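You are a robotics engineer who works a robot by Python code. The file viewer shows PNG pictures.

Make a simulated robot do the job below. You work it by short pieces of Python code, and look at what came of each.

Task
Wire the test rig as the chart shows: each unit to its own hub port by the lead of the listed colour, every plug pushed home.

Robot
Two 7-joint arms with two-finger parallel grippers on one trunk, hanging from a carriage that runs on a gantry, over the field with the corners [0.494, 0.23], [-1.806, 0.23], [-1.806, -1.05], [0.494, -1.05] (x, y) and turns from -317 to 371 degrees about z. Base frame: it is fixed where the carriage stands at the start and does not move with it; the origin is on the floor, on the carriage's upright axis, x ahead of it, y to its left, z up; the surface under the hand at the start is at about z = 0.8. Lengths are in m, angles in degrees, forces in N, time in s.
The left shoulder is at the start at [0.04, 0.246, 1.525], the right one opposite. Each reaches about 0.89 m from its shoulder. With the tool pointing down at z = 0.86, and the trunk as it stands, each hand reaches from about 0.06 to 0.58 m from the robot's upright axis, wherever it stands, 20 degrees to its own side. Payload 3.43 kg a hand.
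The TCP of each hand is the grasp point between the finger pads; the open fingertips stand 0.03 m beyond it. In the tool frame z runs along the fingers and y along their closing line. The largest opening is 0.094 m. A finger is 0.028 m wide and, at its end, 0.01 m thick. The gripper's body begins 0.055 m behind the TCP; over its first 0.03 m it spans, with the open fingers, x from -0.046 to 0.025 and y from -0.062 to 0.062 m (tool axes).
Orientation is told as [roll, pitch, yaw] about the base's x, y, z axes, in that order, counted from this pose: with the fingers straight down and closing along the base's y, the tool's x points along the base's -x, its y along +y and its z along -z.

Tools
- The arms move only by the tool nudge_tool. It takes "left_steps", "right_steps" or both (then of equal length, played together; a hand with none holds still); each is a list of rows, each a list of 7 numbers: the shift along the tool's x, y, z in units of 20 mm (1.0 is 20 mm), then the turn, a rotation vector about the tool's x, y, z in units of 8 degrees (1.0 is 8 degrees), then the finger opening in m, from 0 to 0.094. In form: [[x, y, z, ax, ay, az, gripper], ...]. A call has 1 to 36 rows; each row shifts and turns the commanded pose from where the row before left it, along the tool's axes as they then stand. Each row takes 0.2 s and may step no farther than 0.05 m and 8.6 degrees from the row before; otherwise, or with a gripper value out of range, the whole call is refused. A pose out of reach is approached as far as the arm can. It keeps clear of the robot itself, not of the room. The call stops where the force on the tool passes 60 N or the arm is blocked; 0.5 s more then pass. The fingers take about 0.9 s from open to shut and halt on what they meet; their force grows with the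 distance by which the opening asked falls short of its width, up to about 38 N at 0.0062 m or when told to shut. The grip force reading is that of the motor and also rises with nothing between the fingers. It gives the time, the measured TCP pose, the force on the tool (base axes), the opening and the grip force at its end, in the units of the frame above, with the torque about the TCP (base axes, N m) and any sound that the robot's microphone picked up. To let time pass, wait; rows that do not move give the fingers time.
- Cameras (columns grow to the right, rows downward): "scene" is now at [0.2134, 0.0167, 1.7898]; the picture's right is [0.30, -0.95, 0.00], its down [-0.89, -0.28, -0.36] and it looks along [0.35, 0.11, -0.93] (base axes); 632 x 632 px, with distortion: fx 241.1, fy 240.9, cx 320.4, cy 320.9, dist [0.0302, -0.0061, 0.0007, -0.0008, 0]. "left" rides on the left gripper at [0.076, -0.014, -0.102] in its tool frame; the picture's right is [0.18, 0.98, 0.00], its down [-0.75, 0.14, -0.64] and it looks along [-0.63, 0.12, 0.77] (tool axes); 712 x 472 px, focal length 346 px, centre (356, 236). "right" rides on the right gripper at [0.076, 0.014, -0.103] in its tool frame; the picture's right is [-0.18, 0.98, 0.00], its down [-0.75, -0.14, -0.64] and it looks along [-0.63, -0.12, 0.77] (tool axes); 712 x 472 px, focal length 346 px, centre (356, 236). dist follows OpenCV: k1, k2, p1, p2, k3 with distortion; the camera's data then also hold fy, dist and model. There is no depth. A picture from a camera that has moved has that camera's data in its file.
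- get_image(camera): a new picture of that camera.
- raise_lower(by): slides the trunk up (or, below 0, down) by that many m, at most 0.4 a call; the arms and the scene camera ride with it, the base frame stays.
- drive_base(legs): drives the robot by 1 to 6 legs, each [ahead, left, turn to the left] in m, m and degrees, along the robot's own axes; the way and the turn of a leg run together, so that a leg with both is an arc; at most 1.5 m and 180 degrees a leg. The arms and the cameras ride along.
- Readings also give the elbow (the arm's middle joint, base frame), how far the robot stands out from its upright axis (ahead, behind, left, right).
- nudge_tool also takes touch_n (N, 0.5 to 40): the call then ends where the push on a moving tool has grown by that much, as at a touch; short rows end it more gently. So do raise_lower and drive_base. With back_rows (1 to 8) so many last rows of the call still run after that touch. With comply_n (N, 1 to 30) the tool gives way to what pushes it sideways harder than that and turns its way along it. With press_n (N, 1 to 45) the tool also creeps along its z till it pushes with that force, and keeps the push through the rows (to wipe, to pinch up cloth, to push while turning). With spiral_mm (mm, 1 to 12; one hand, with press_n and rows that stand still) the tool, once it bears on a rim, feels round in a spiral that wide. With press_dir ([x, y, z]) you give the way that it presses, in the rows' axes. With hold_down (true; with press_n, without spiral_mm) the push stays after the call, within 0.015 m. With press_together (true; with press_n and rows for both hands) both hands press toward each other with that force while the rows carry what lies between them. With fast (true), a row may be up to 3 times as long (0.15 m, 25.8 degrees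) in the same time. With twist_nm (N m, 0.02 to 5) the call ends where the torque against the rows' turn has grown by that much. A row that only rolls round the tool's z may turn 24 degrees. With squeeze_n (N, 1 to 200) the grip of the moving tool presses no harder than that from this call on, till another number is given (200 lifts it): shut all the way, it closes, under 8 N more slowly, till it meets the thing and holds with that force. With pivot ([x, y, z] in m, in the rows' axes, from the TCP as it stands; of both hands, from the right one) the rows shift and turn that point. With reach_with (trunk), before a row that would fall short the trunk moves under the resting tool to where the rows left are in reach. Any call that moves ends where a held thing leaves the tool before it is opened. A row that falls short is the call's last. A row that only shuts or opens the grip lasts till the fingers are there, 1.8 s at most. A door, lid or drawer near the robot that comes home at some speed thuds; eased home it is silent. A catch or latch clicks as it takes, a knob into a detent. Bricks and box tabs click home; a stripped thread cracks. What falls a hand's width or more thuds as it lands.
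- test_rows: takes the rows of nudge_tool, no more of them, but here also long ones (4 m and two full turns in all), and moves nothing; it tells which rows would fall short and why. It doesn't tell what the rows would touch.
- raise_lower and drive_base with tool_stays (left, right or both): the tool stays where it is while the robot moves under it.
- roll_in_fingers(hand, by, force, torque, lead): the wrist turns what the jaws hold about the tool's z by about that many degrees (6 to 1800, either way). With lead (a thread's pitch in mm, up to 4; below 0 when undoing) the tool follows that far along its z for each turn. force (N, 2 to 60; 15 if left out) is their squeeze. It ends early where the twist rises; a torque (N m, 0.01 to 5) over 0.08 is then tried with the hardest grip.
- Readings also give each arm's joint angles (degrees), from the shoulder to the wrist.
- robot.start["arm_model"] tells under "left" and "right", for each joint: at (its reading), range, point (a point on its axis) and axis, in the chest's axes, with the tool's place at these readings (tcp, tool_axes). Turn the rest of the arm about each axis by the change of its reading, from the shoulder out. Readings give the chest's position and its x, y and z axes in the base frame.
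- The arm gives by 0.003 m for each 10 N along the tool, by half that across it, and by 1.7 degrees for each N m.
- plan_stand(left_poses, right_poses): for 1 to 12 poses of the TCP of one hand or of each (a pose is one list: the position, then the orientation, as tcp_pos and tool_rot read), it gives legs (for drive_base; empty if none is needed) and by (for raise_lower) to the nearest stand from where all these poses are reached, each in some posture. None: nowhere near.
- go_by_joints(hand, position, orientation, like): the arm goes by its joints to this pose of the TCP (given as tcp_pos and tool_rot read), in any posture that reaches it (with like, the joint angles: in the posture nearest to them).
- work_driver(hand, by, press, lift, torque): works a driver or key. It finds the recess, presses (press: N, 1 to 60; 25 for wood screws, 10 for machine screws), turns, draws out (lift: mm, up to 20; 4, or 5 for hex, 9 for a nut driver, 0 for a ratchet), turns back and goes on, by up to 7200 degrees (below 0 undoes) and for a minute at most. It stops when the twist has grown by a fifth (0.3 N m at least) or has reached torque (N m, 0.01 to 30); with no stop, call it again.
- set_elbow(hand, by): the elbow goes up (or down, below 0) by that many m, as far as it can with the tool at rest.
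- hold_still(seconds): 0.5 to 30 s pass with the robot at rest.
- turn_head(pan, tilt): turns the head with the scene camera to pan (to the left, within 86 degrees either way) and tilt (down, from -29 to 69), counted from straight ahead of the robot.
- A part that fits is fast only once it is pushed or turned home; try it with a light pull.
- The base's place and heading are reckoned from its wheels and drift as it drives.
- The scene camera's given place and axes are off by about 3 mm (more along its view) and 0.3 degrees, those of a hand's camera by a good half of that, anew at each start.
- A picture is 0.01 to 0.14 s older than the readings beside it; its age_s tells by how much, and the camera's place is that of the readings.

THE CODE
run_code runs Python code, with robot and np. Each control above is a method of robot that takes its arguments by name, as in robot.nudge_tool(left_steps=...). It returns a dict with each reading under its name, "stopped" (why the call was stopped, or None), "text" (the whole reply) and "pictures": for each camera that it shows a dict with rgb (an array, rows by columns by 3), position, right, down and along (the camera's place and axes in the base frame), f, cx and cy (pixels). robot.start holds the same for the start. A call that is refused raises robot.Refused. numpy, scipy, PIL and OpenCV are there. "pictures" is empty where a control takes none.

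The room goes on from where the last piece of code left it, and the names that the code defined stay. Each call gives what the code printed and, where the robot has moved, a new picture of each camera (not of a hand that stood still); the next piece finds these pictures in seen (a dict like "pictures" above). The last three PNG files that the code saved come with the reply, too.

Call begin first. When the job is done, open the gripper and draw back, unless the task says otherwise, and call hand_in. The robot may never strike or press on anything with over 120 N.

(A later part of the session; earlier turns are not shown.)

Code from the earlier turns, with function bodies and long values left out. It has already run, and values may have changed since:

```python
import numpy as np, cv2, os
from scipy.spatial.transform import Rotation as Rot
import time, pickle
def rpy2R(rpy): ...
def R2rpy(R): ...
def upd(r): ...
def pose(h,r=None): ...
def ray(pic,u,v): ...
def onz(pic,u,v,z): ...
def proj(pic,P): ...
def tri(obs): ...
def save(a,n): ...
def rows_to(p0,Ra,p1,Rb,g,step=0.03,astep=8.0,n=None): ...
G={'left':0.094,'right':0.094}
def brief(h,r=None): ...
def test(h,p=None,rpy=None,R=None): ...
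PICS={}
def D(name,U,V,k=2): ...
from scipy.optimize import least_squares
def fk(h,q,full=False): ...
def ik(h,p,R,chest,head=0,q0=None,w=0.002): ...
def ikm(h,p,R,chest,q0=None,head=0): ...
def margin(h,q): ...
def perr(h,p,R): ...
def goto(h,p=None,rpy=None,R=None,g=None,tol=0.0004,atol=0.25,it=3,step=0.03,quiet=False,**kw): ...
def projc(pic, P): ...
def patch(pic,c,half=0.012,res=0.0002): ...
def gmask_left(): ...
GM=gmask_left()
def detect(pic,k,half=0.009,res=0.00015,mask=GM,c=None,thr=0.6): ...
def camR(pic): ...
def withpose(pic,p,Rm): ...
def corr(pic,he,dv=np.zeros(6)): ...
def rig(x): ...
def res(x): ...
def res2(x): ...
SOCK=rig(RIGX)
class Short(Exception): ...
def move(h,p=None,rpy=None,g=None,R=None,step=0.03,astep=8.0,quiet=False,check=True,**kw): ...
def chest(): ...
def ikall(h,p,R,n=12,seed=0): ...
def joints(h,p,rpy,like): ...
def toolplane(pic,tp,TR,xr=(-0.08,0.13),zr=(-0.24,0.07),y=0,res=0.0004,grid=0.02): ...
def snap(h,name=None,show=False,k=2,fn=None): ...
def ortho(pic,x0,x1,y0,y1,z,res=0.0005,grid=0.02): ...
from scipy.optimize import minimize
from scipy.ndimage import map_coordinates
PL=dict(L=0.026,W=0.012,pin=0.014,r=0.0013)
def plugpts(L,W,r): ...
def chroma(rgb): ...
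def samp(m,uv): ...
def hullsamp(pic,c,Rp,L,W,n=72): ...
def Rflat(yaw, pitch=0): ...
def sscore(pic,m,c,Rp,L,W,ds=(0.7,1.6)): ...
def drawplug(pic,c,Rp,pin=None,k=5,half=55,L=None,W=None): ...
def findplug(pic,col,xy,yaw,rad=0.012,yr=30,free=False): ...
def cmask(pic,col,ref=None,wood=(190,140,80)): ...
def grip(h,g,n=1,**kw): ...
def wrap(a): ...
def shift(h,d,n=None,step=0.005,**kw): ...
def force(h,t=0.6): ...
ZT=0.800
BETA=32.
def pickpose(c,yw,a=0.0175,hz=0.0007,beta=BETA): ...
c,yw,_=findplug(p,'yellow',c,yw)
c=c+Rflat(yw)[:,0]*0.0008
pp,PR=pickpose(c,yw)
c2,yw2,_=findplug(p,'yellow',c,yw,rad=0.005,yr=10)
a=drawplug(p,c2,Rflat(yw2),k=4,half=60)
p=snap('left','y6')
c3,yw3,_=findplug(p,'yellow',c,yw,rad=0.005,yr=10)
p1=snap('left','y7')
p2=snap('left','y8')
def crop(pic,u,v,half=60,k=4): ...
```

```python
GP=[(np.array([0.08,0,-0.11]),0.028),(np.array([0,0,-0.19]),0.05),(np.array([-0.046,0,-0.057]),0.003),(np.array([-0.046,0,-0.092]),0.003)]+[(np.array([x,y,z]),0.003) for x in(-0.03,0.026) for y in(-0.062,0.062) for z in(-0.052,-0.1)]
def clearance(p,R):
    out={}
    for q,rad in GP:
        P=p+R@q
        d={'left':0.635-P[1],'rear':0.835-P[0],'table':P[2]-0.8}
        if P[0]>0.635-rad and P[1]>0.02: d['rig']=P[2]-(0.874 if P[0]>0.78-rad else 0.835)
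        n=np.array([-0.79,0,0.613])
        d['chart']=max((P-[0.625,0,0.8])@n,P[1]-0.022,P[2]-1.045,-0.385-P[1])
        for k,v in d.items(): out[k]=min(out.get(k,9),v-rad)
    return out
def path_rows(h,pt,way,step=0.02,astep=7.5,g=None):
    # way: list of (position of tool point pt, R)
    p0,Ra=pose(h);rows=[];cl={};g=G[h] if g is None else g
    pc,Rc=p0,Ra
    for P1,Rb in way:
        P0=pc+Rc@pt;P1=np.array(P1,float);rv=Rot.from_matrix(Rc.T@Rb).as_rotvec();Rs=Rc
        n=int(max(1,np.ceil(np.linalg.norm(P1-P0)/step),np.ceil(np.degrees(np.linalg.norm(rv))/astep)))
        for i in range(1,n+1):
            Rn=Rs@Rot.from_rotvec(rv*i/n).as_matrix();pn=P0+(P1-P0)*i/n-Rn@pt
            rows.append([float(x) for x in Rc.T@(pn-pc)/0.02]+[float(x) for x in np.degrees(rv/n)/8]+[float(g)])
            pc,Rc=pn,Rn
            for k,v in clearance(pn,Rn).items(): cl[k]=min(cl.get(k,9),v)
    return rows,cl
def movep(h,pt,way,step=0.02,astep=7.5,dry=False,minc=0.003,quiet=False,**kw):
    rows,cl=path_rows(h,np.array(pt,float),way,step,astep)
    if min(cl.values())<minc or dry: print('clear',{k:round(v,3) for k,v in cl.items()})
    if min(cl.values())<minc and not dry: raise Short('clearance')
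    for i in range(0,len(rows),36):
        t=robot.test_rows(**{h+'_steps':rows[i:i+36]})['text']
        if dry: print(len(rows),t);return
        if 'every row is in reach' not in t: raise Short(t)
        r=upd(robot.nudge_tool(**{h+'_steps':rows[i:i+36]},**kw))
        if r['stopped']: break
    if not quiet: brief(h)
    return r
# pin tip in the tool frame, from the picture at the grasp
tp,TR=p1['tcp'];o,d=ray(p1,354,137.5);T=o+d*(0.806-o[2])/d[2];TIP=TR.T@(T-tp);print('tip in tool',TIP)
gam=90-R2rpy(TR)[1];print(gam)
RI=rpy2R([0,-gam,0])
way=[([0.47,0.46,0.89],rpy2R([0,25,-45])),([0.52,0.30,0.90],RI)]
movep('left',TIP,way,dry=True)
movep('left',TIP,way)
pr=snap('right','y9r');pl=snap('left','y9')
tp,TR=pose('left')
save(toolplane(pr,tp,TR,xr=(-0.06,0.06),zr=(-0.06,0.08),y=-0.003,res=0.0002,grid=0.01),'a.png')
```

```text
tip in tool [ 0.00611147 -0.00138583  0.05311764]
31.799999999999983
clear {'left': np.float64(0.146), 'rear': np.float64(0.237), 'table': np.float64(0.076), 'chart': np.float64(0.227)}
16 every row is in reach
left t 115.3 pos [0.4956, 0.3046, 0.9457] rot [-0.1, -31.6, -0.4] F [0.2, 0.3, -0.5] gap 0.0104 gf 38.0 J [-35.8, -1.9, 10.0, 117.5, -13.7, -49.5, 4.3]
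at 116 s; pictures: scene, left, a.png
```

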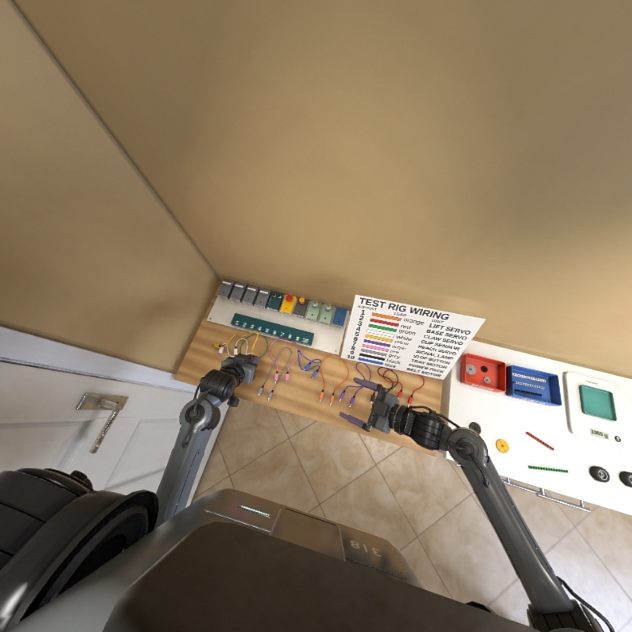

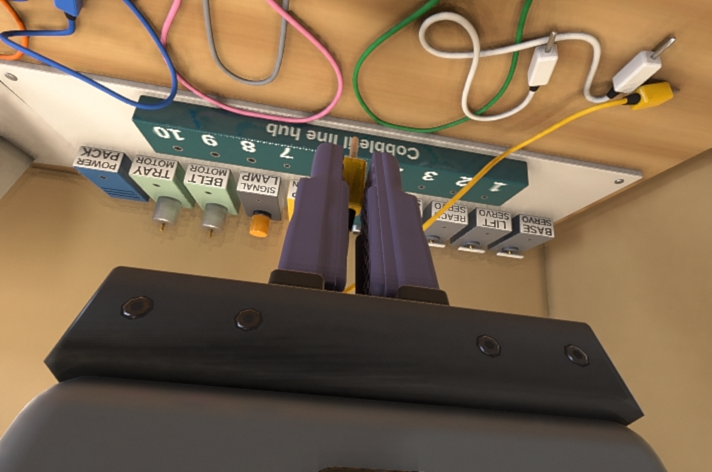

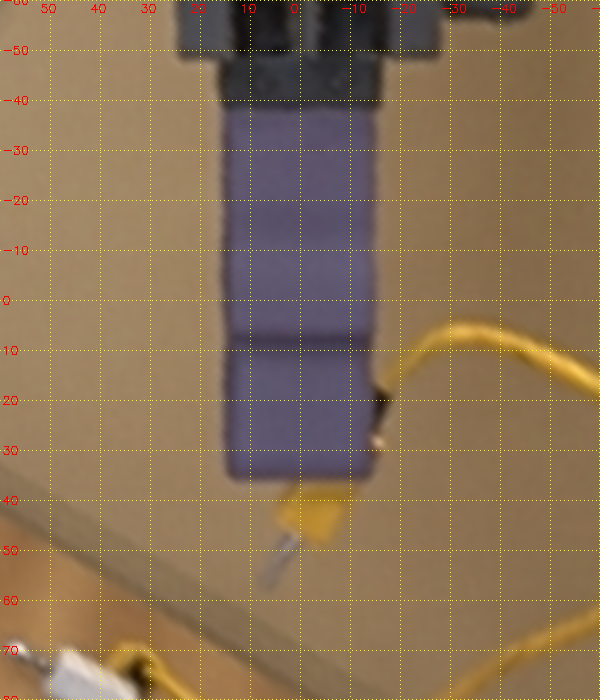

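```python
GMC=np.zeros((472,712),np.uint8);cv2.fillPoly(GMC,[np.array([(0,472),(0,360),(40,350),(108,262),(266,268),(294,175),(312,138),(347,138),(368,148),(402,148),(422,195),(452,288),(594,315),(650,420),(712,440),(712,472)])],1)
USED=set()
def localize(pic,mask=GMC,verbose=True,half=0.007):
    obs=[]
    for k in SOCK:
        if k in USED: continue
        o,dd=pic['position'],SOCK[k]-pic['position']
        if np.linalg.norm(dd)>0.3 or -dd[2]/np.linalg.norm(dd)<0.28: continue
        d=detect(pic,k,half=half,mask=mask,thr=0.62)
        if d: obs.append((k,d[0]))
    tp,TR=pic['tcp']
    def cam(x):
        Rr=Rot.from_rotvec(x[3:]).as_matrix();return withpose(pic,tp+x[:3]+Rr@(pic['position']-tp),Rr@camR(pic))
    def f(x):
        q=cam(x);return np.concatenate([(proj(q,SOCK[k])[0]-uv)/0.15 for k,uv in obs]+[x[:3]/0.0007,x[3:]/0.002])
    s=least_squares(f,np.zeros(6),loss='cauchy',f_scale=2.5,x_scale=0.001) if obs else None
    if obs:
        s0=least_squares(f,np.zeros(6),loss='soft_l1',x_scale=0.001);s=least_squares(f,s0.x,loss='cauchy',f_scale=2.5,x_scale=0.001);x=s.x
    else: x=np.zeros(6)
    q=cam(x);Rr=Rot.from_rotvec(x[3:]).as_matrix();q['tcp']=(tp+x[:3],Rr@TR)
    if verbose: print(' loc',' '.join('%s:%.1f'%(k,np.linalg.norm(proj(q,SOCK[k])[0]-uv)) for k,uv in obs),'d',np.round(x[:3]*1000,1),np.round(np.degrees(x[3:]),2))
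    q['nobs']=[k for k,_ in obs]
    return q
def tipcam(pic,T): return camR(pic).T@(T-pic['position'])
TC=tipcam(p1,T);AC=camR(p1).T@Rflat(R2rpy(p1['tcp'][1])[2]+180)[:,0]
def tipworld(q): return q['position']+camR(q)@TC, camR(q)@AC
def showtip(q,k,half=45,kk=5):
    T,ax=tipworld(q);u,v=proj(q,T)[0];v-=8
    im=crop(q,u,v,half,kk)[::-1,::-1].copy();u0,v0=int(u-half),int(v-half)
    for P,col in((T,(255,0,255)),(SOCK[k],(0,255,255)),(T+ax*(SOCK[k][2]-T[2])/ax[2],(255,0,0))):
        w=(proj(q,P)[0]-[u0,v0])*kk-.5;cv2.circle(im,(int(round(w[0])),int(round(w[1]))),2,col,-1)
    return np.ascontiguousarray(im[::-1,::-1])
def align(k,hz,n=4,tol=0.00035):
    for i in range(n+1):
        upd(robot.hold_still(seconds=0.5))
        q=localize(snap('left'),verbose=(i==n))
        T,ax=tipworld(q);e=SOCK[k]+[0,0,hz]-T
        print('  align',k,'err',np.round(e*1000,2),'tilt',np.round(np.degrees(ax[:2]),1),len(q['nobs']))
        if (np.linalg.norm(e[:2])<tol and abs(e[2])<0.001) or i==n: break
        shift('left',e,step=0.004)
    return q
k='REACH'
RI=rpy2R([0,-gam,10])
movep('left',TIP,[([0.62,0.40,0.895],RI),(SOCK[k]+[0,0,0.04],RI),(SOCK[k]+[0,0,0.012],RI)],step=0.015)
q=align(k,0.010,n=2)
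save(showtip(q,k),'a.png')
```

```text
left t 120.4 pos [0.7343, 0.4449, 0.8974] rot [0.3, -31.7, 10.0] F [-0.1, 0.2, -0.9] gap 0.0104 gf 38.4 J [9.0, 10.0, 14.9, 67.5, -13.6, -46.0, 7.9]
  align REACH err [ 1.95 -2.55 -3.48] tilt [-0.  0.] 5
  align REACH err [0.46 0.01 0.54] tilt [-0. -0.] 5
 loc BASE:0.0 LIFT:0.0 REACH:0.1 CLAW:0.1 CUP:0.0 d [0.  0.5 0.6] [ 0.02 -0.01  0.06]
  align REACH err [ 0.53 -0.02  0.59] tilt [-0. -0.] 5
at 123 s; pictures: scene, left, a.png
```

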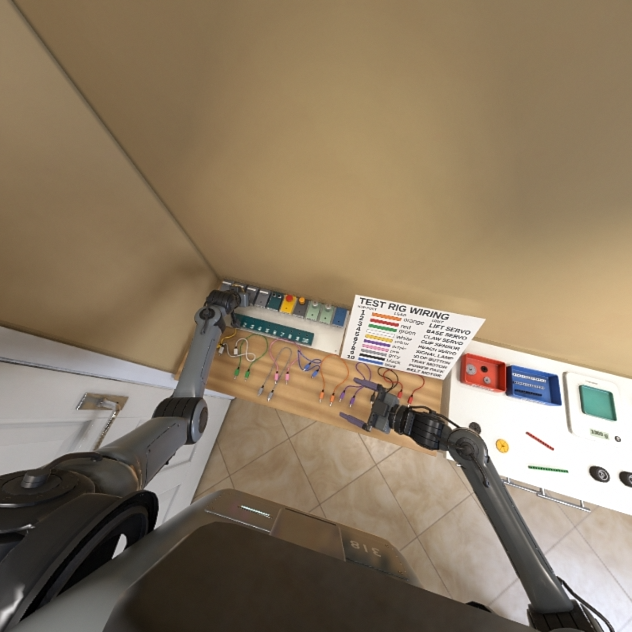

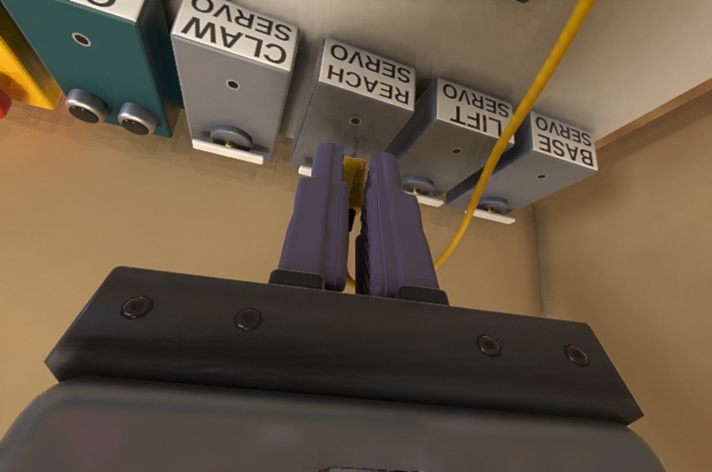

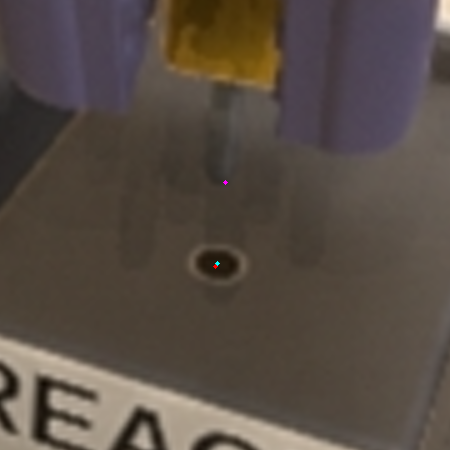

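```python
shift('left',[0.0004,-0.0002,-0.007],step=0.002)
q=align(k,0.0025,n=2);a=showtip(q,k)
r=shift('left',[0,0,-0.009],step=0.0007,touch_n=4);brief('left');print([l for l in r['text'].split('\n') if 'sound' in l or 'heard' in l])
q=localize(snap('left'));T,ax=tipworld(q);print((T-SOCK[k])*1000)
save(np.hstack([a,showtip(q,k)]),'a.png')
```

```text
align REACH err [-0.4  -0.09 -1.22] tilt [-0. -0.] 5
  align REACH err [-0.63  0.89  0.8 ] tilt [-0.1 -0. ] 4
 loc BASE:0.0 LIFT:0.1 REACH:0.1 CLAW:0.0 CUP:0.0 d [-0.9 -0.   0.8] [0.08 0.01 0.09]
  align REACH err [ 0.86 -0.73  0.89] tilt [ 0. -0.] 5
STOPPED: stopped in row 6 (left hand): the force on the tool changed by as much as was asked; the commanded pose now lies on the row's line, as far along as the tool got
left t 128.0 pos [0.7363, 0.4434, 0.8845] rot [0.2, -31.7, 10.0] F [-0.5, -1.2, 1.0] gap 0.0104 gf 37.6 J [9.9, 10.1, 14.1, 64.3, -12.6, -43.7, 7.4]
[]
 loc BASE:0.0 LIFT:0.0 CLAW:0.0 CUP:0.0 d [-0.3 -0.2  0.4] [-0.02  0.    0.07]
[-0.64775162  0.53314539  0.39194489]
at 128 s; pictures: scene, left, a.png
```

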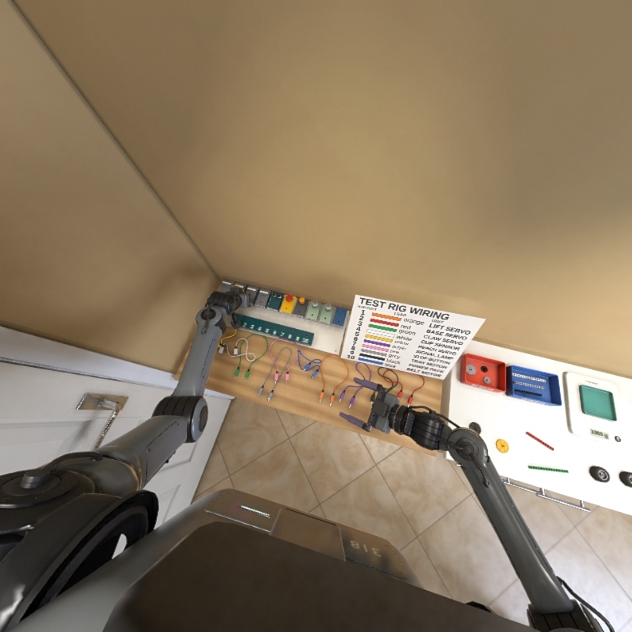

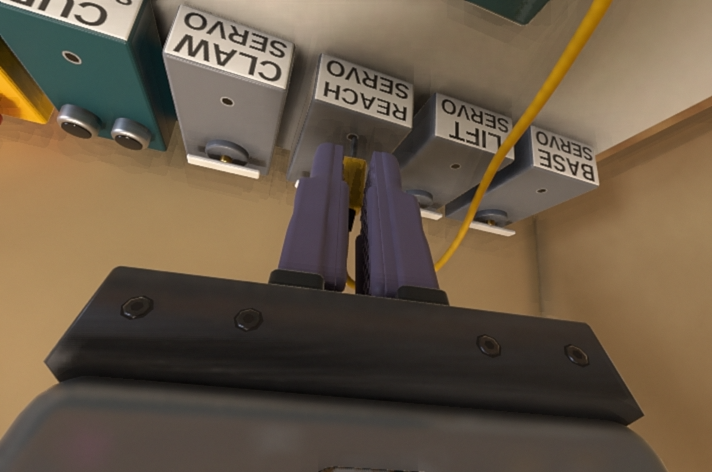

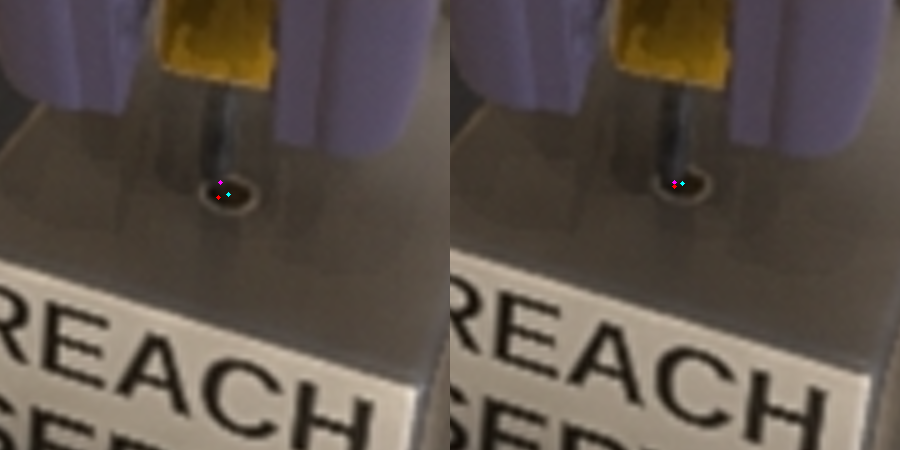

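```python
def extra(r):
    ks=('time_s','left_','right_','trunk','robot x','stands','chest','head','left joints','right joints','stops so')
    print(' | '.join(l for l in r['text'].split('\n') if not l.startswith(ks)))
def press(n,spiral=None,rows=5):
    tp,TR=pose('left');d=[float(x) for x in TR.T@np.array([0,0,-1.])]
    kw=dict(press_n=n,press_dir=d)
    if spiral: kw['spiral_mm']=spiral
    r=upd(robot.nudge_tool(left_steps=[[0,0,0,0,0,0,G['left']]]*rows,**kw));extra(r);brief('left');return r
r=press(15,3)
q=localize(snap('left'));T,ax=tipworld(q);print((T-SOCK[k])*1000)
save(showtip(q,k),'a.png')
```

```text
STOPPED: stopped in row 5 (left hand): it sank and bears again, or is held from two sides; the commanded pose is now the measured one
the left tool went since the first touch: [-0.0018, -0.0011, -0.0133] | heard: snap | stopped in row 5 (left hand): it sank and bears again, or is held from two sides; the commanded pose is now the measured one
left t 131.5 pos [0.7333, 0.443, 0.8696] rot [-0.7, -33.0, 10.1] F [0.4, 1.8, 0.3] gap 0.0104 gf 37.6 J [10.1, 10.0, 14.3, 61.4, -12.9, -39.7, 7.0]
 loc BASE:0.0 LIFT:0.0 CLAW:0.0 CUP:0.0 d [-0.7  0.8  0.4] [0.01 0.01 0.  ]
[ -1.21653889  -1.06416621 -12.87768221]
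at 132 s; pictures: scene, left, a.png
```

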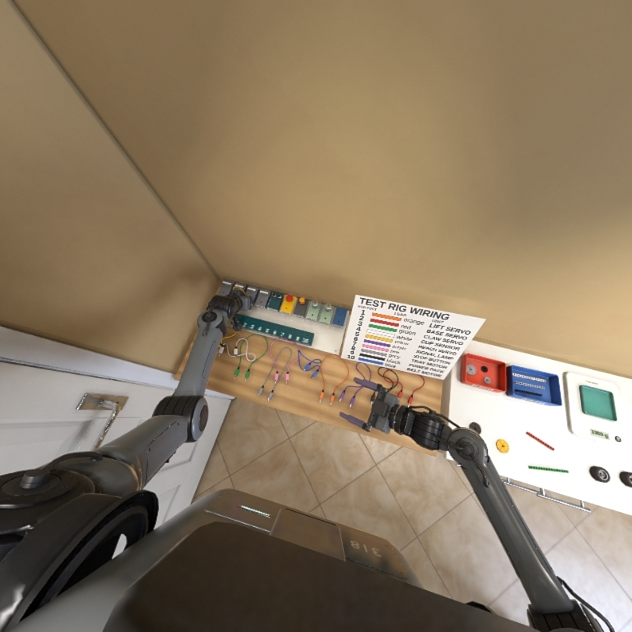

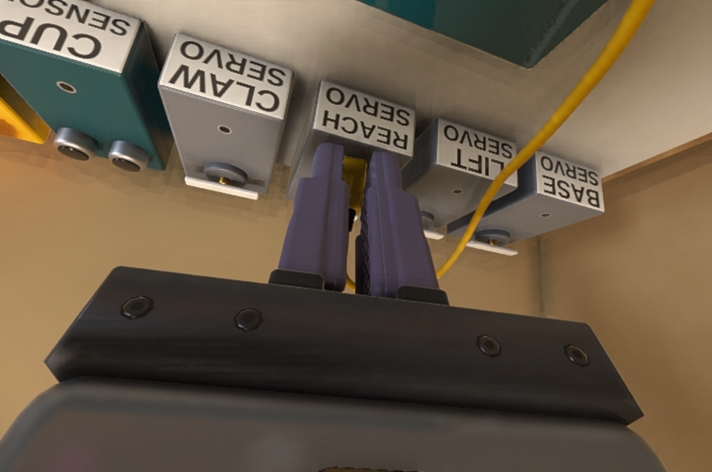

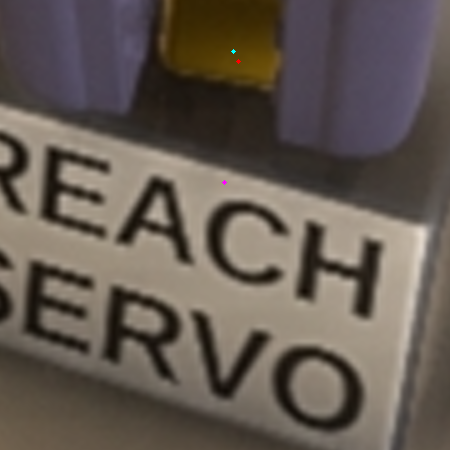

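```python
def depth(k):
    q=localize(snap('left'),verbose=False);T,ax=tipworld(q);print('tip-socket mm',np.round((T-SOCK[k])*1000,2),len(q['nobs']));return q
r=press(20,rows=6);q=depth(k)
grip('left',0.024);brief('left')
p=snap('left','y10')
save(crop(p,355,160,60,5),'a.png')
```

```text
left t 132.8 pos [0.7346, 0.4423, 0.8691] rot [-0.7, -33.8, 10.0] F [-7.8, -1.2, 19.3] gap 0.0104 gf 38.0 J [9.9, 9.9, 14.3, 61.2, -12.9, -38.6, 6.9]
tip-socket mm [ -0.11  -1.02 -13.17] 4
left t 134.1 pos [0.7358, 0.4413, 0.8708] rot [-0.5, -33.8, 10.0] F [0.4, 0.4, -0.4] gap 0.0238 gf 0.0 J [9.9, 9.9, 14.1, 61.4, -12.5, -38.8, 6.9]
at 134 s; pictures: scene, left, a.png
```

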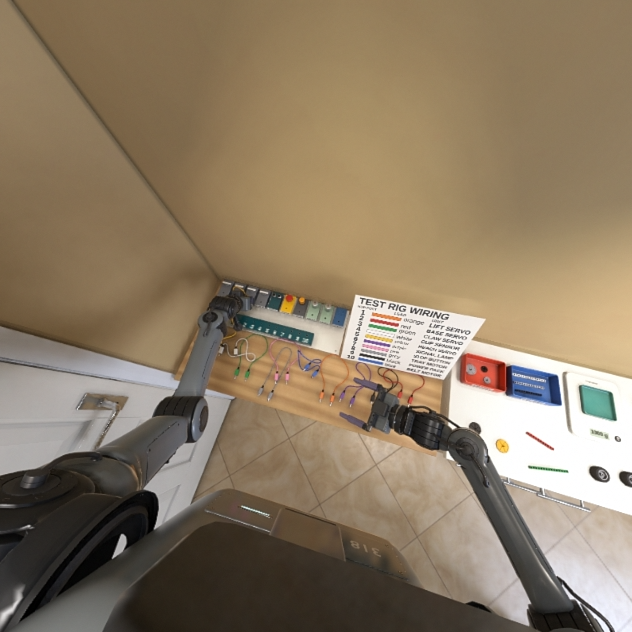

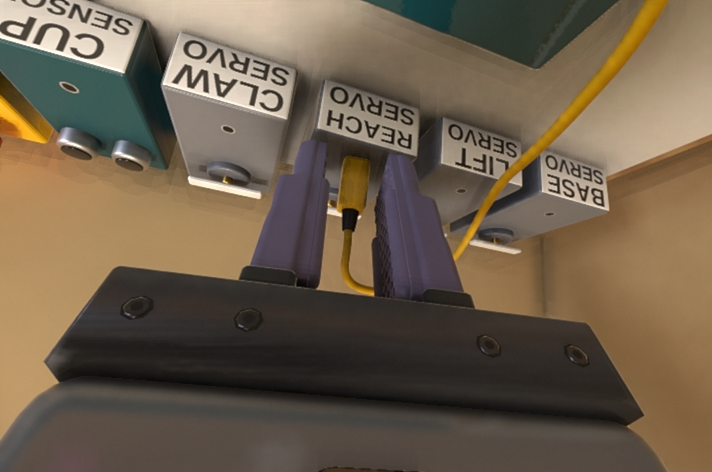

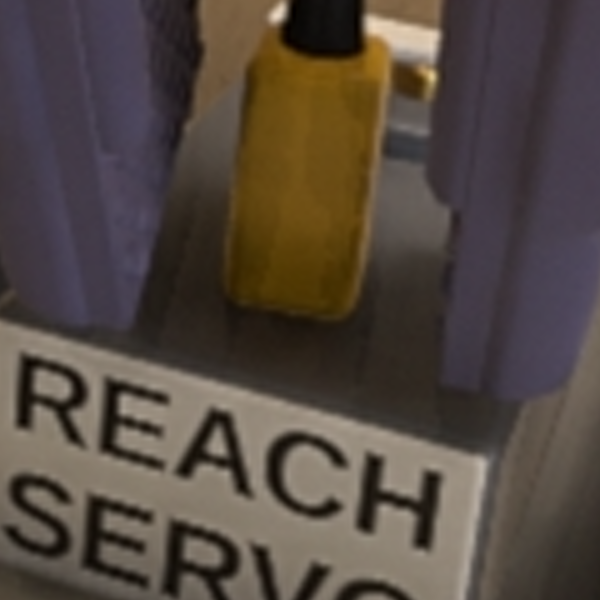

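```python
USED.add('REACH')
q=localize(p,mask=GM)
a=drawplug(q,SOCK[k]+[0,0,0.012],Rflat(190,90),k=5,half=50)
tp,TR=pose('left');shift('left',-TR[:,2]*0.05,step=0.01)
p=snap('left','y11');q=localize(p,mask=GMC)
b=drawplug(q,SOCK[k]+[0,0,0.012],Rflat(190,90),k=5,half=50)
save(np.hstack([a,b]),'a.png')
move('left',[0.62,0.41,0.96],[0,-20,5])
move('left',[0.53,0.46,0.94],[0,-8,0],g=0.094)
p=snap('left','y12')
save(ortho(p,0.40,0.70,0.28,0.64,0.806,0.0004),'b.png')
```

```text
loc BASE:0.0 CUP:0.0 d [-0.6  0.4 -0. ] [ 0.12  0.01 -0.03]
 loc BASE:0.0 LIFT:0.1 CLAW:0.1 CUP:0.1 d [0.6 1.  1. ] [ 0.09 -0.04  0.05]
left t 136.6 pos [0.6213, 0.4088, 0.9627] rot [-0.3, -20.0, 5.3] F [0.4, 0.7, -0.2] gap 0.0238 gf 0.1 J [-3.6, 0.5, 27.6, 97.9, -36.2, -73.3, 14.3]
left t 138.0 pos [0.5306, 0.4611, 0.9365] rot [0.0, -7.9, -0.1] F [0.8, -0.4, 0.4] gap 0.0936 gf 0.0 J [-2.2, -4.5, 46.1, 96.8, -51.7, -84.6, 5.0]
at 138 s; pictures: scene, left, a.png, b.png
```

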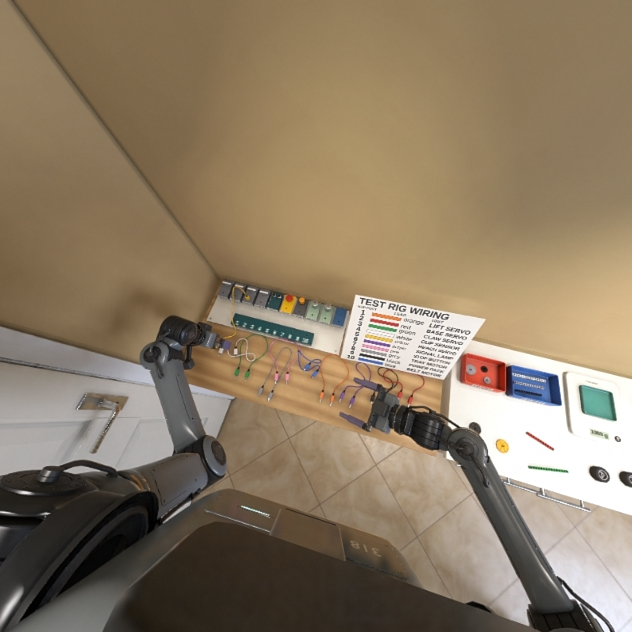

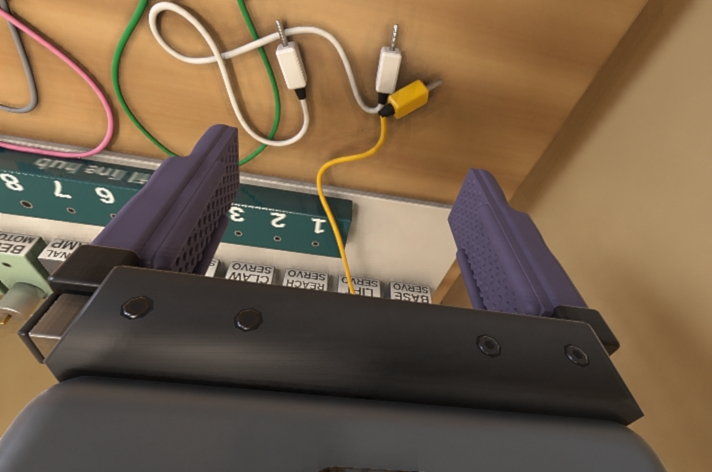

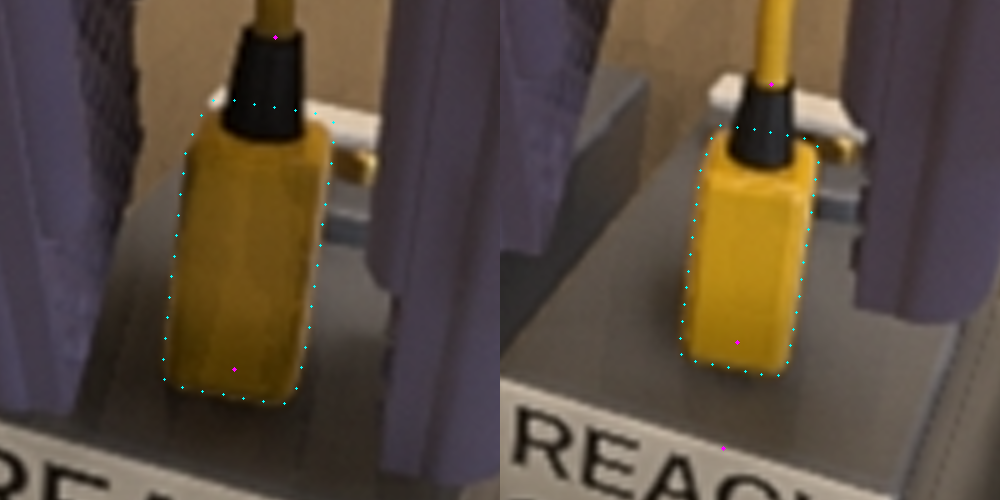

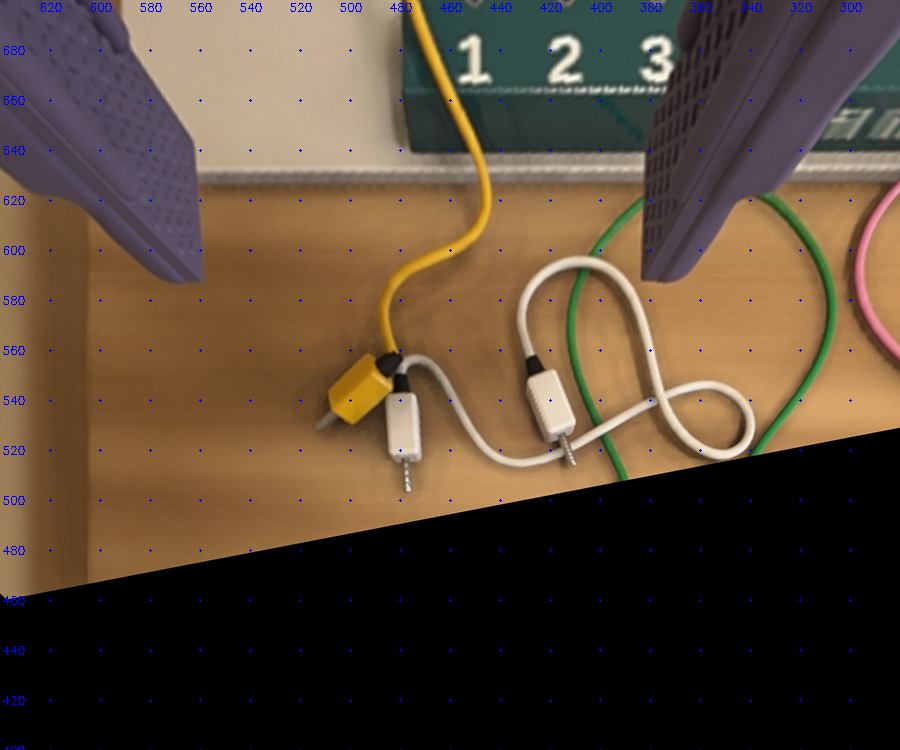

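```python
move('left',[0.545,0.49,0.90],[0,0,-50],g=0.05)
pa=snap('left','y13')
move('left',[0.54,0.485,0.90],[0,35,-60])
pb=snap('left','y14')
C=np.array([0.543,0.495,0.815])
def cropat(pic,C,half=45,k=5):
    u,v=proj(pic,C)[0];u0,v0=int(u-half),int(v-half)
    im=crop(pic,u,v,half,k)
    return im,(lambda U,V:(pic,u0+2*half-(U+.5)/k,v0+2*half-(V+.5)/k))
cr=[cropat(x,C) for x in (PICS['y12'],pa,pb)]
save(np.hstack([c_[0] for c_ in cr]),'a.png')
```

```text
left t 139.9 pos [0.5449, 0.4889, 0.9024] rot [-0.2, 0.0, -50.3] F [-0.2, -1.1, -0.1] gap 0.0501 gf 0.1 J [1.9, 12.4, 34.8, 77.0, -66.1, -80.1, -20.6]
left t 141.3 pos [0.5417, 0.4851, 0.9015] rot [0.3, 35.1, -59.9] F [-0.5, -1.0, 0.8] gap 0.0501 gf 0.0 J [4.8, 25.4, -4.5, 73.3, -48.9, -96.5, -12.2]
at 141 s; pictures: scene, left, a.png
```

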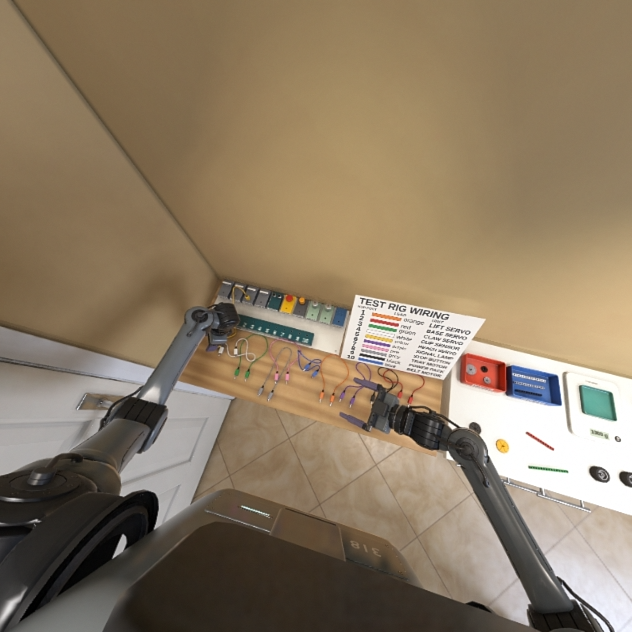

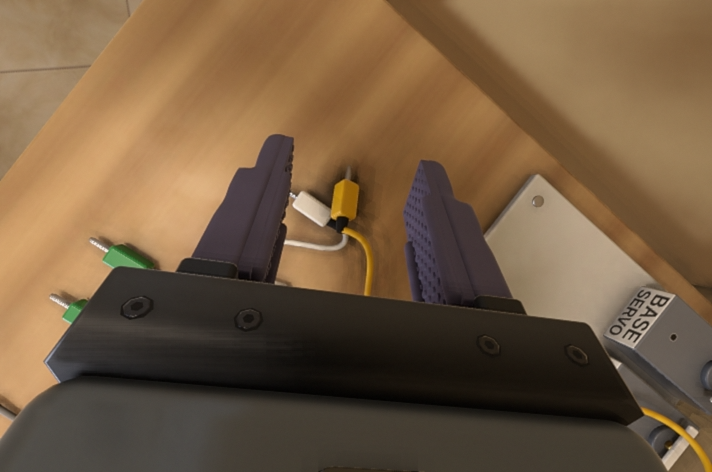

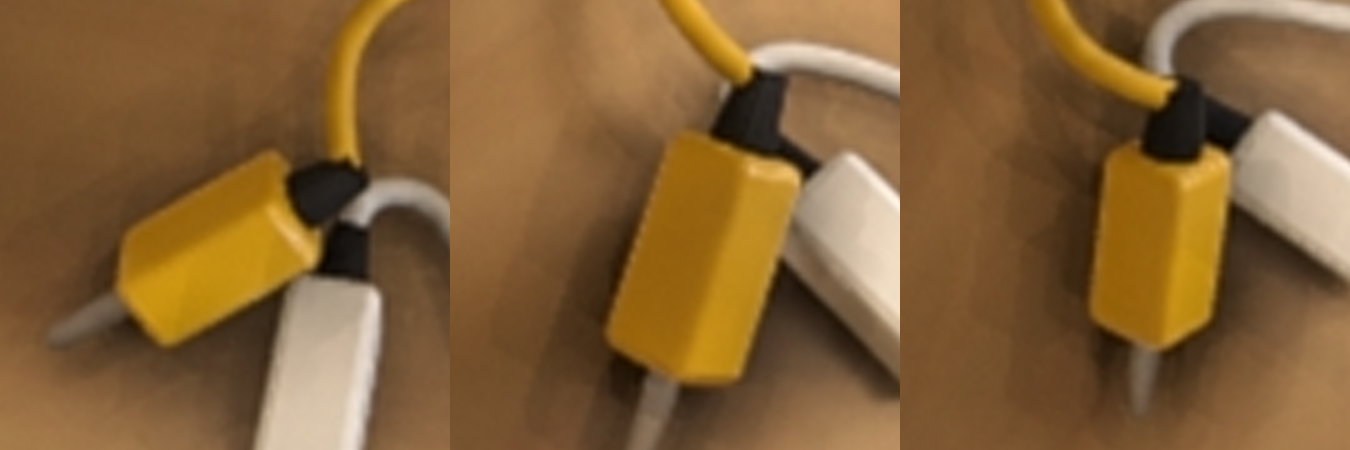

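```python
PL['r']=0.0012
_PP=plugpts(PL['L'],PL['W'],PL['r'])
def prep(pic,col):
    if 'lab' not in pic:
        pic['lab']=cv2.GaussianBlur(cv2.cvtColor(pic['rgb'].astype(np.float32)/255,cv2.COLOR_RGB2Lab),(0,0),0.5)
    if pic.get('mcol')!=col: pic['m']=cmask(pic,col);pic['mcol']=col
def samp3(im,uv):
    u=(uv[:,0]-.5).astype(np.float32);v=(uv[:,1]-.5).astype(np.float32)
    return np.stack([map_coordinates(im[...,i],[v,u],order=1,mode='nearest') for i in range(3)],1)
def escore(pic,col,c,Rp,d=0.9,wm=0.5):
    P,N,H=hullsamp(pic,c,Rp,PL['L'],PL['W'],64)
    gdiff=np.linalg.norm((samp3(pic['lab'],P-d*N)-samp3(pic['lab'],P+d*N))*[0.7,1,1],axis=1)
    mi=samp(pic['m'],P-1.8*N);mo=samp(pic['m'],P+1.8*N)
    return np.mean(np.tanh(gdiff/22)*(0.3+0.7*mi))+wm*np.mean(mi-mo)
def fit6(pics,col,c0,R0_,tips=(),rolls=(0,22,45,67),flat=False,verbose=True):
    for p in pics: prep(p,col)
    pin=0.0095 if col in('grey','black','blue') else 0.014
    def un(x,Rb):
        if flat: return np.array([c0[0]+x[0]/1000,c0[1]+x[1]/1000,ZT+0.006]),Rot.from_rotvec([0,0,x[2]*0.06]).as_matrix()@Rb
        return c0+x[:3]/1000,Rb@Rot.from_rotvec(x[3:]*[0.15,0.06,0.06]).as_matrix()
    def f(x,Rb,wm,d):
        c,Rp=un(x,Rb);s=-np.mean([escore(p,col,c,Rp,d,wm) for p in pics])
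        for (p,u,v),a in tips: s+=0.01*np.sum((proj(p,c+Rp[:,0]*(0.012+pin if a>0 else -0.020))[0]-[u,v])**2)**0.5
        return s
    out=[];n=3 if flat else 6
    for ro in ((0,) if flat else rolls):
        Rb=R0_@Rot.from_rotvec([np.radians(ro),0,0]).as_matrix();x=np.zeros(n)
        for wm,d,sz in((1.0,1.6,1.0),(0.3,0.9,0.5)):
            s=minimize(f,x,args=(Rb,wm,d),method='Nelder-Mead',options=dict(initial_simplex=np.vstack([x,x+np.eye(n)*sz]),xatol=0.03,fatol=3e-4,maxfev=350));x=s.x
        out.append((s.fun,)+un(x,Rb))
    out.sort(key=lambda o:o[0]);sc_,c,Rp=out[0]
    e=Rot.from_matrix(Rp).as_euler('ZYX',degrees=True);e[2]=(e[2]+45)%90-45
    Rp=Rot.from_euler('ZYX',e,degrees=True).as_matrix()
    if verbose: print(col,'c',np.round(c,4),'yaw,pitch,roll',np.round(e,1),'scores',[round(-o[0],2) for o in out])
    return c,Rp
def from_ends(tip,boot,col='yellow'):
    a=(tip-boot)/np.linalg.norm(tip-boot);print('len',np.linalg.norm(tip-boot))
    pin=0.0095 if col in('grey','black','blue') else 0.014
    c=((tip-a*(0.012+pin))+(boot+a*0.020))/2
    return c,Rflat(np.degrees(np.arctan2(a[1],a[0])),np.degrees(np.arcsin(-a[2])))
tipobs=[cr[0][1](48,338),cr[2][1](1142-900,412)]
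bootobs=[cr[0][1](358,170),cr[1][1](768-450,75),cr[2][1](1185-900,82)]
tip,e=tri(tipobs);print(tip,e);boot,e=tri(bootobs);print(boot,e)
c0,Rp0=from_ends(tip,boot)
t0=time.time();pics=[PICS['y12'],pa,pb]
c,Rp=fit6(pics,'yellow',c0,Rp0,[(o,1) for o in tipobs]+[(o,-1) for o in bootobs]);print(time.time()-t0)
save(np.hstack([drawplug(p,c,Rp,k=4,half=50) for p in pics]),'a.png')
```

```text
[0.52697395 0.5123348  0.81019536] [array([-0.4,  0. ]), array([ 0.1, -0.3])]
[0.54691775 0.47804611 0.82491274] [array([ 0.6, -2.3]), array([0.1, 2.7]), array([ 1. , -0.7])]
len 0.042309230279447343
yellow c [0.5384 0.4934 0.817 ] yaw,pitch,roll [118.4  29.1  15.4] scores [np.float64(0.52), np.float64(0.52), np.float64(0.5), np.float64(0.44)]
2.9948740005493164
at 141 s; pictures: a.png
```

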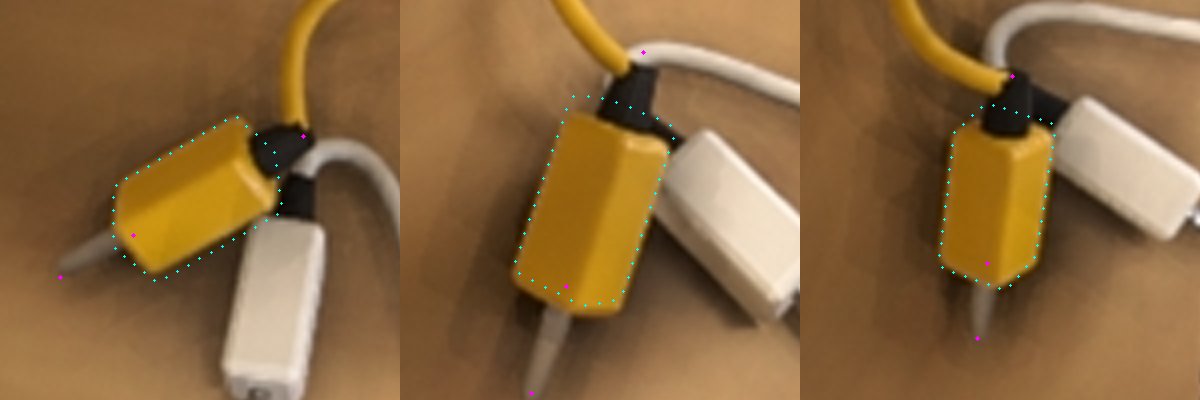

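```python
def look(name=None,h='left'):
    upd(robot.hold_still(seconds=0.5));return snap(h,name)
pb2=look('y15');print(np.abs(pb2['rgb'].astype(int)-pb['rgb']).mean(),pb2['position']-pb['position'])
move('left',[0.545,0.49,0.89],[0,5,-20],g=0.06)
pa2=look('y16')
move('left',[0.545,0.48,0.89],[0,15,-105])
pc2=look('y17')
pics=[pa2,pb2,pc2]
c,Rp=fit6(pics,'yellow',c,Rp)
save(np.hstack([drawplug(p,c,Rp,k=4,half=55) for p in pics]),'a.png')
```

```text
1.6145406827270996 [ 1.20583614e-03  2.01801764e-04 -9.70949590e-05]
left t 143.6 pos [0.5423, 0.4894, 0.8887] rot [0.2, 5.0, -19.9] F [1.2, 0.0, -1.4] gap 0.0602 gf 0.0 J [1.2, 9.9, 32.2, 77.3, -45.2, -84.9, -8.1]
left t 146.8 pos [0.5457, 0.4807, 0.889] rot [-0.2, 15.0, -105.4] F [0.2, -0.1, -0.3] gap 0.0602 gf 0.1 J [-5.3, 37.3, -6.0, 84.4, -52.1, -62.6, -44.9]
yellow c [0.5399 0.4944 0.8153] yaw,pitch,roll [118.8  28.3  17. ] scores [np.float64(0.68), np.float64(0.68), np.float64(0.68), np.float64(0.62)]
at 147 s; pictures: scene, left, a.png
```

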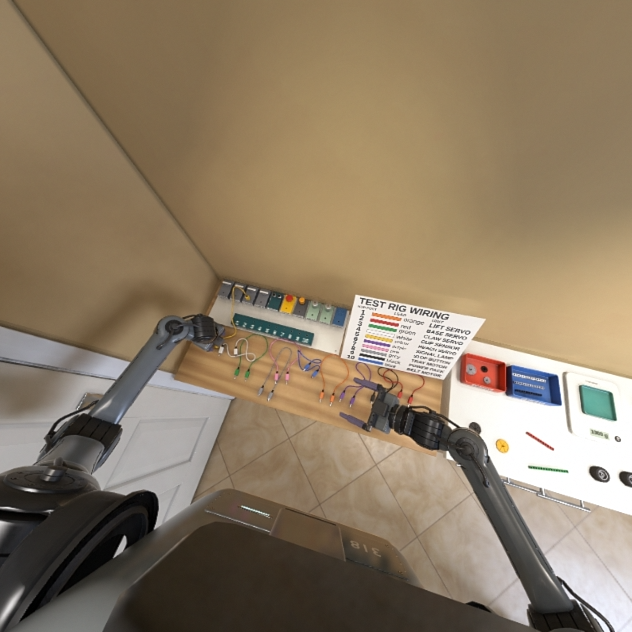

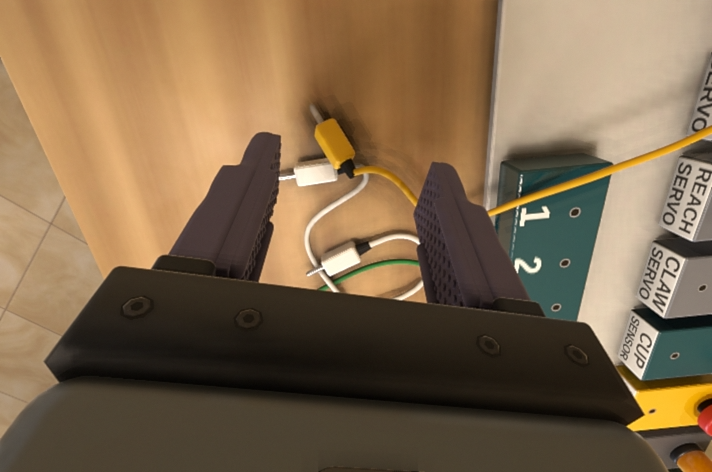

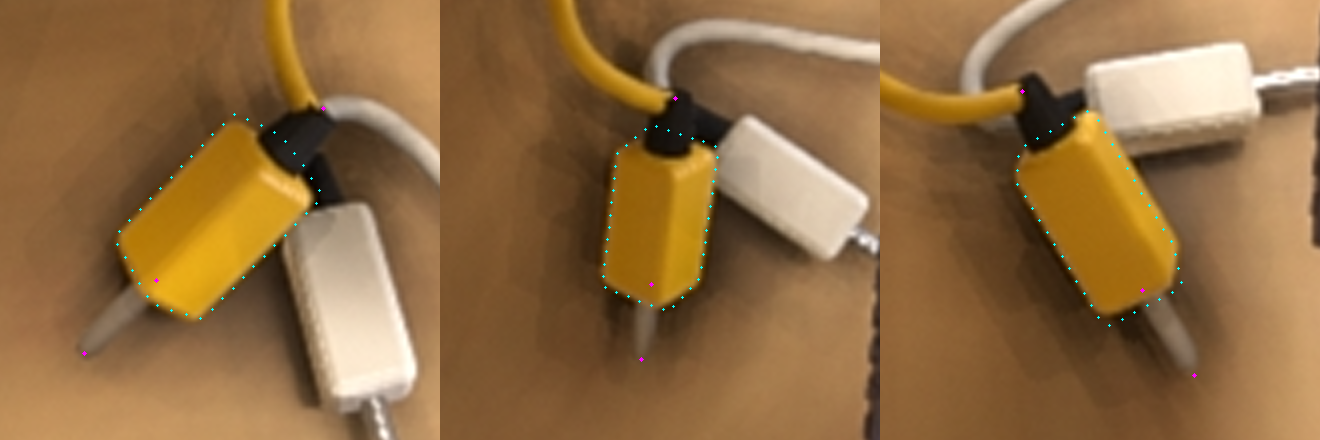

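```python
def grasp_pose(c,Rp,a=0.0175,hz=0.0009,beta=BETA):
    b=np.radians(beta);z=np.array([np.cos(b),0,-np.sin(b)]);x=np.array([np.sin(b),0,np.cos(b)])
    R=Rp@np.array([x,np.cross(z,x),z]).T
    A=c+Rp@np.array([0.012-a,0,-0.006+hz])
    return A-R@np.array([-0.014,0,0.030]),R
gp,GR=grasp_pose(c,Rp);print(gp,R2rpy(GR),clearance(gp,GR))
Z0=np.zeros(3)
G['left']=0.026
movep('left',Z0,[(gp-GR[:,2]*0.04,GR)])
goto('left',gp-GR[:,2]*0.015,R=GR,it=1,step=0.01)
p=look('y18')
a=drawplug(p,c,Rp,k=4,half=60)
goto('left',gp,R=GR,it=1,step=0.003)
p=look('y19')
save(np.hstack([a,drawplug(p,c,Rp,k=4,half=60)]),'a.png')
```

```text
[0.55070856 0.48843553 0.84551179] [-16.85609544  27.59569517 -77.44679862] {'left': np.float64(0.09002790402978669), 'rear': np.float64(0.16220685307208055), 'table': np.float64(0.0567864730662927), 'chart': np.float64(0.34619143246694545), 'rig': np.float64(0.02178647306629278)}
left t 149.0 pos [0.5652, 0.4735, 0.8811] rot [-16.7, 27.3, -77.2] F [0.0, -0.2, 0.5] gap 0.0266 gf 0.0 J [14.0, 21.3, -1.1, 58.2, -49.1, -94.7, -31.7]
err mm [-1.7  1.2  0.6] [0.2 0.1 0.3] left t 150.6 pos [0.5581, 0.4817, 0.8576] rot [-16.8, 27.4, -77.7] F [-0.7, 0.4, 0.3] gap 0.0266 gf 0.0 J [14.9, 23.6, -6.7, 53.4, -46.0, -88.4, -32.3]
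err mm [-0.8 -0.5  0.4] [ 0.3  0.1 -0.3] left t 153.3 pos [0.5515, 0.4889, 0.8451] rot [-16.8, 27.3, -77.1] F [-1.1, -0.1, 1.2] gap 0.0266 gf 0.1 J [15.4, 24.4, -9.0, 50.5, -43.9, -85.2, -32.7]
at 154 s; pictures: scene, left, a.png
```

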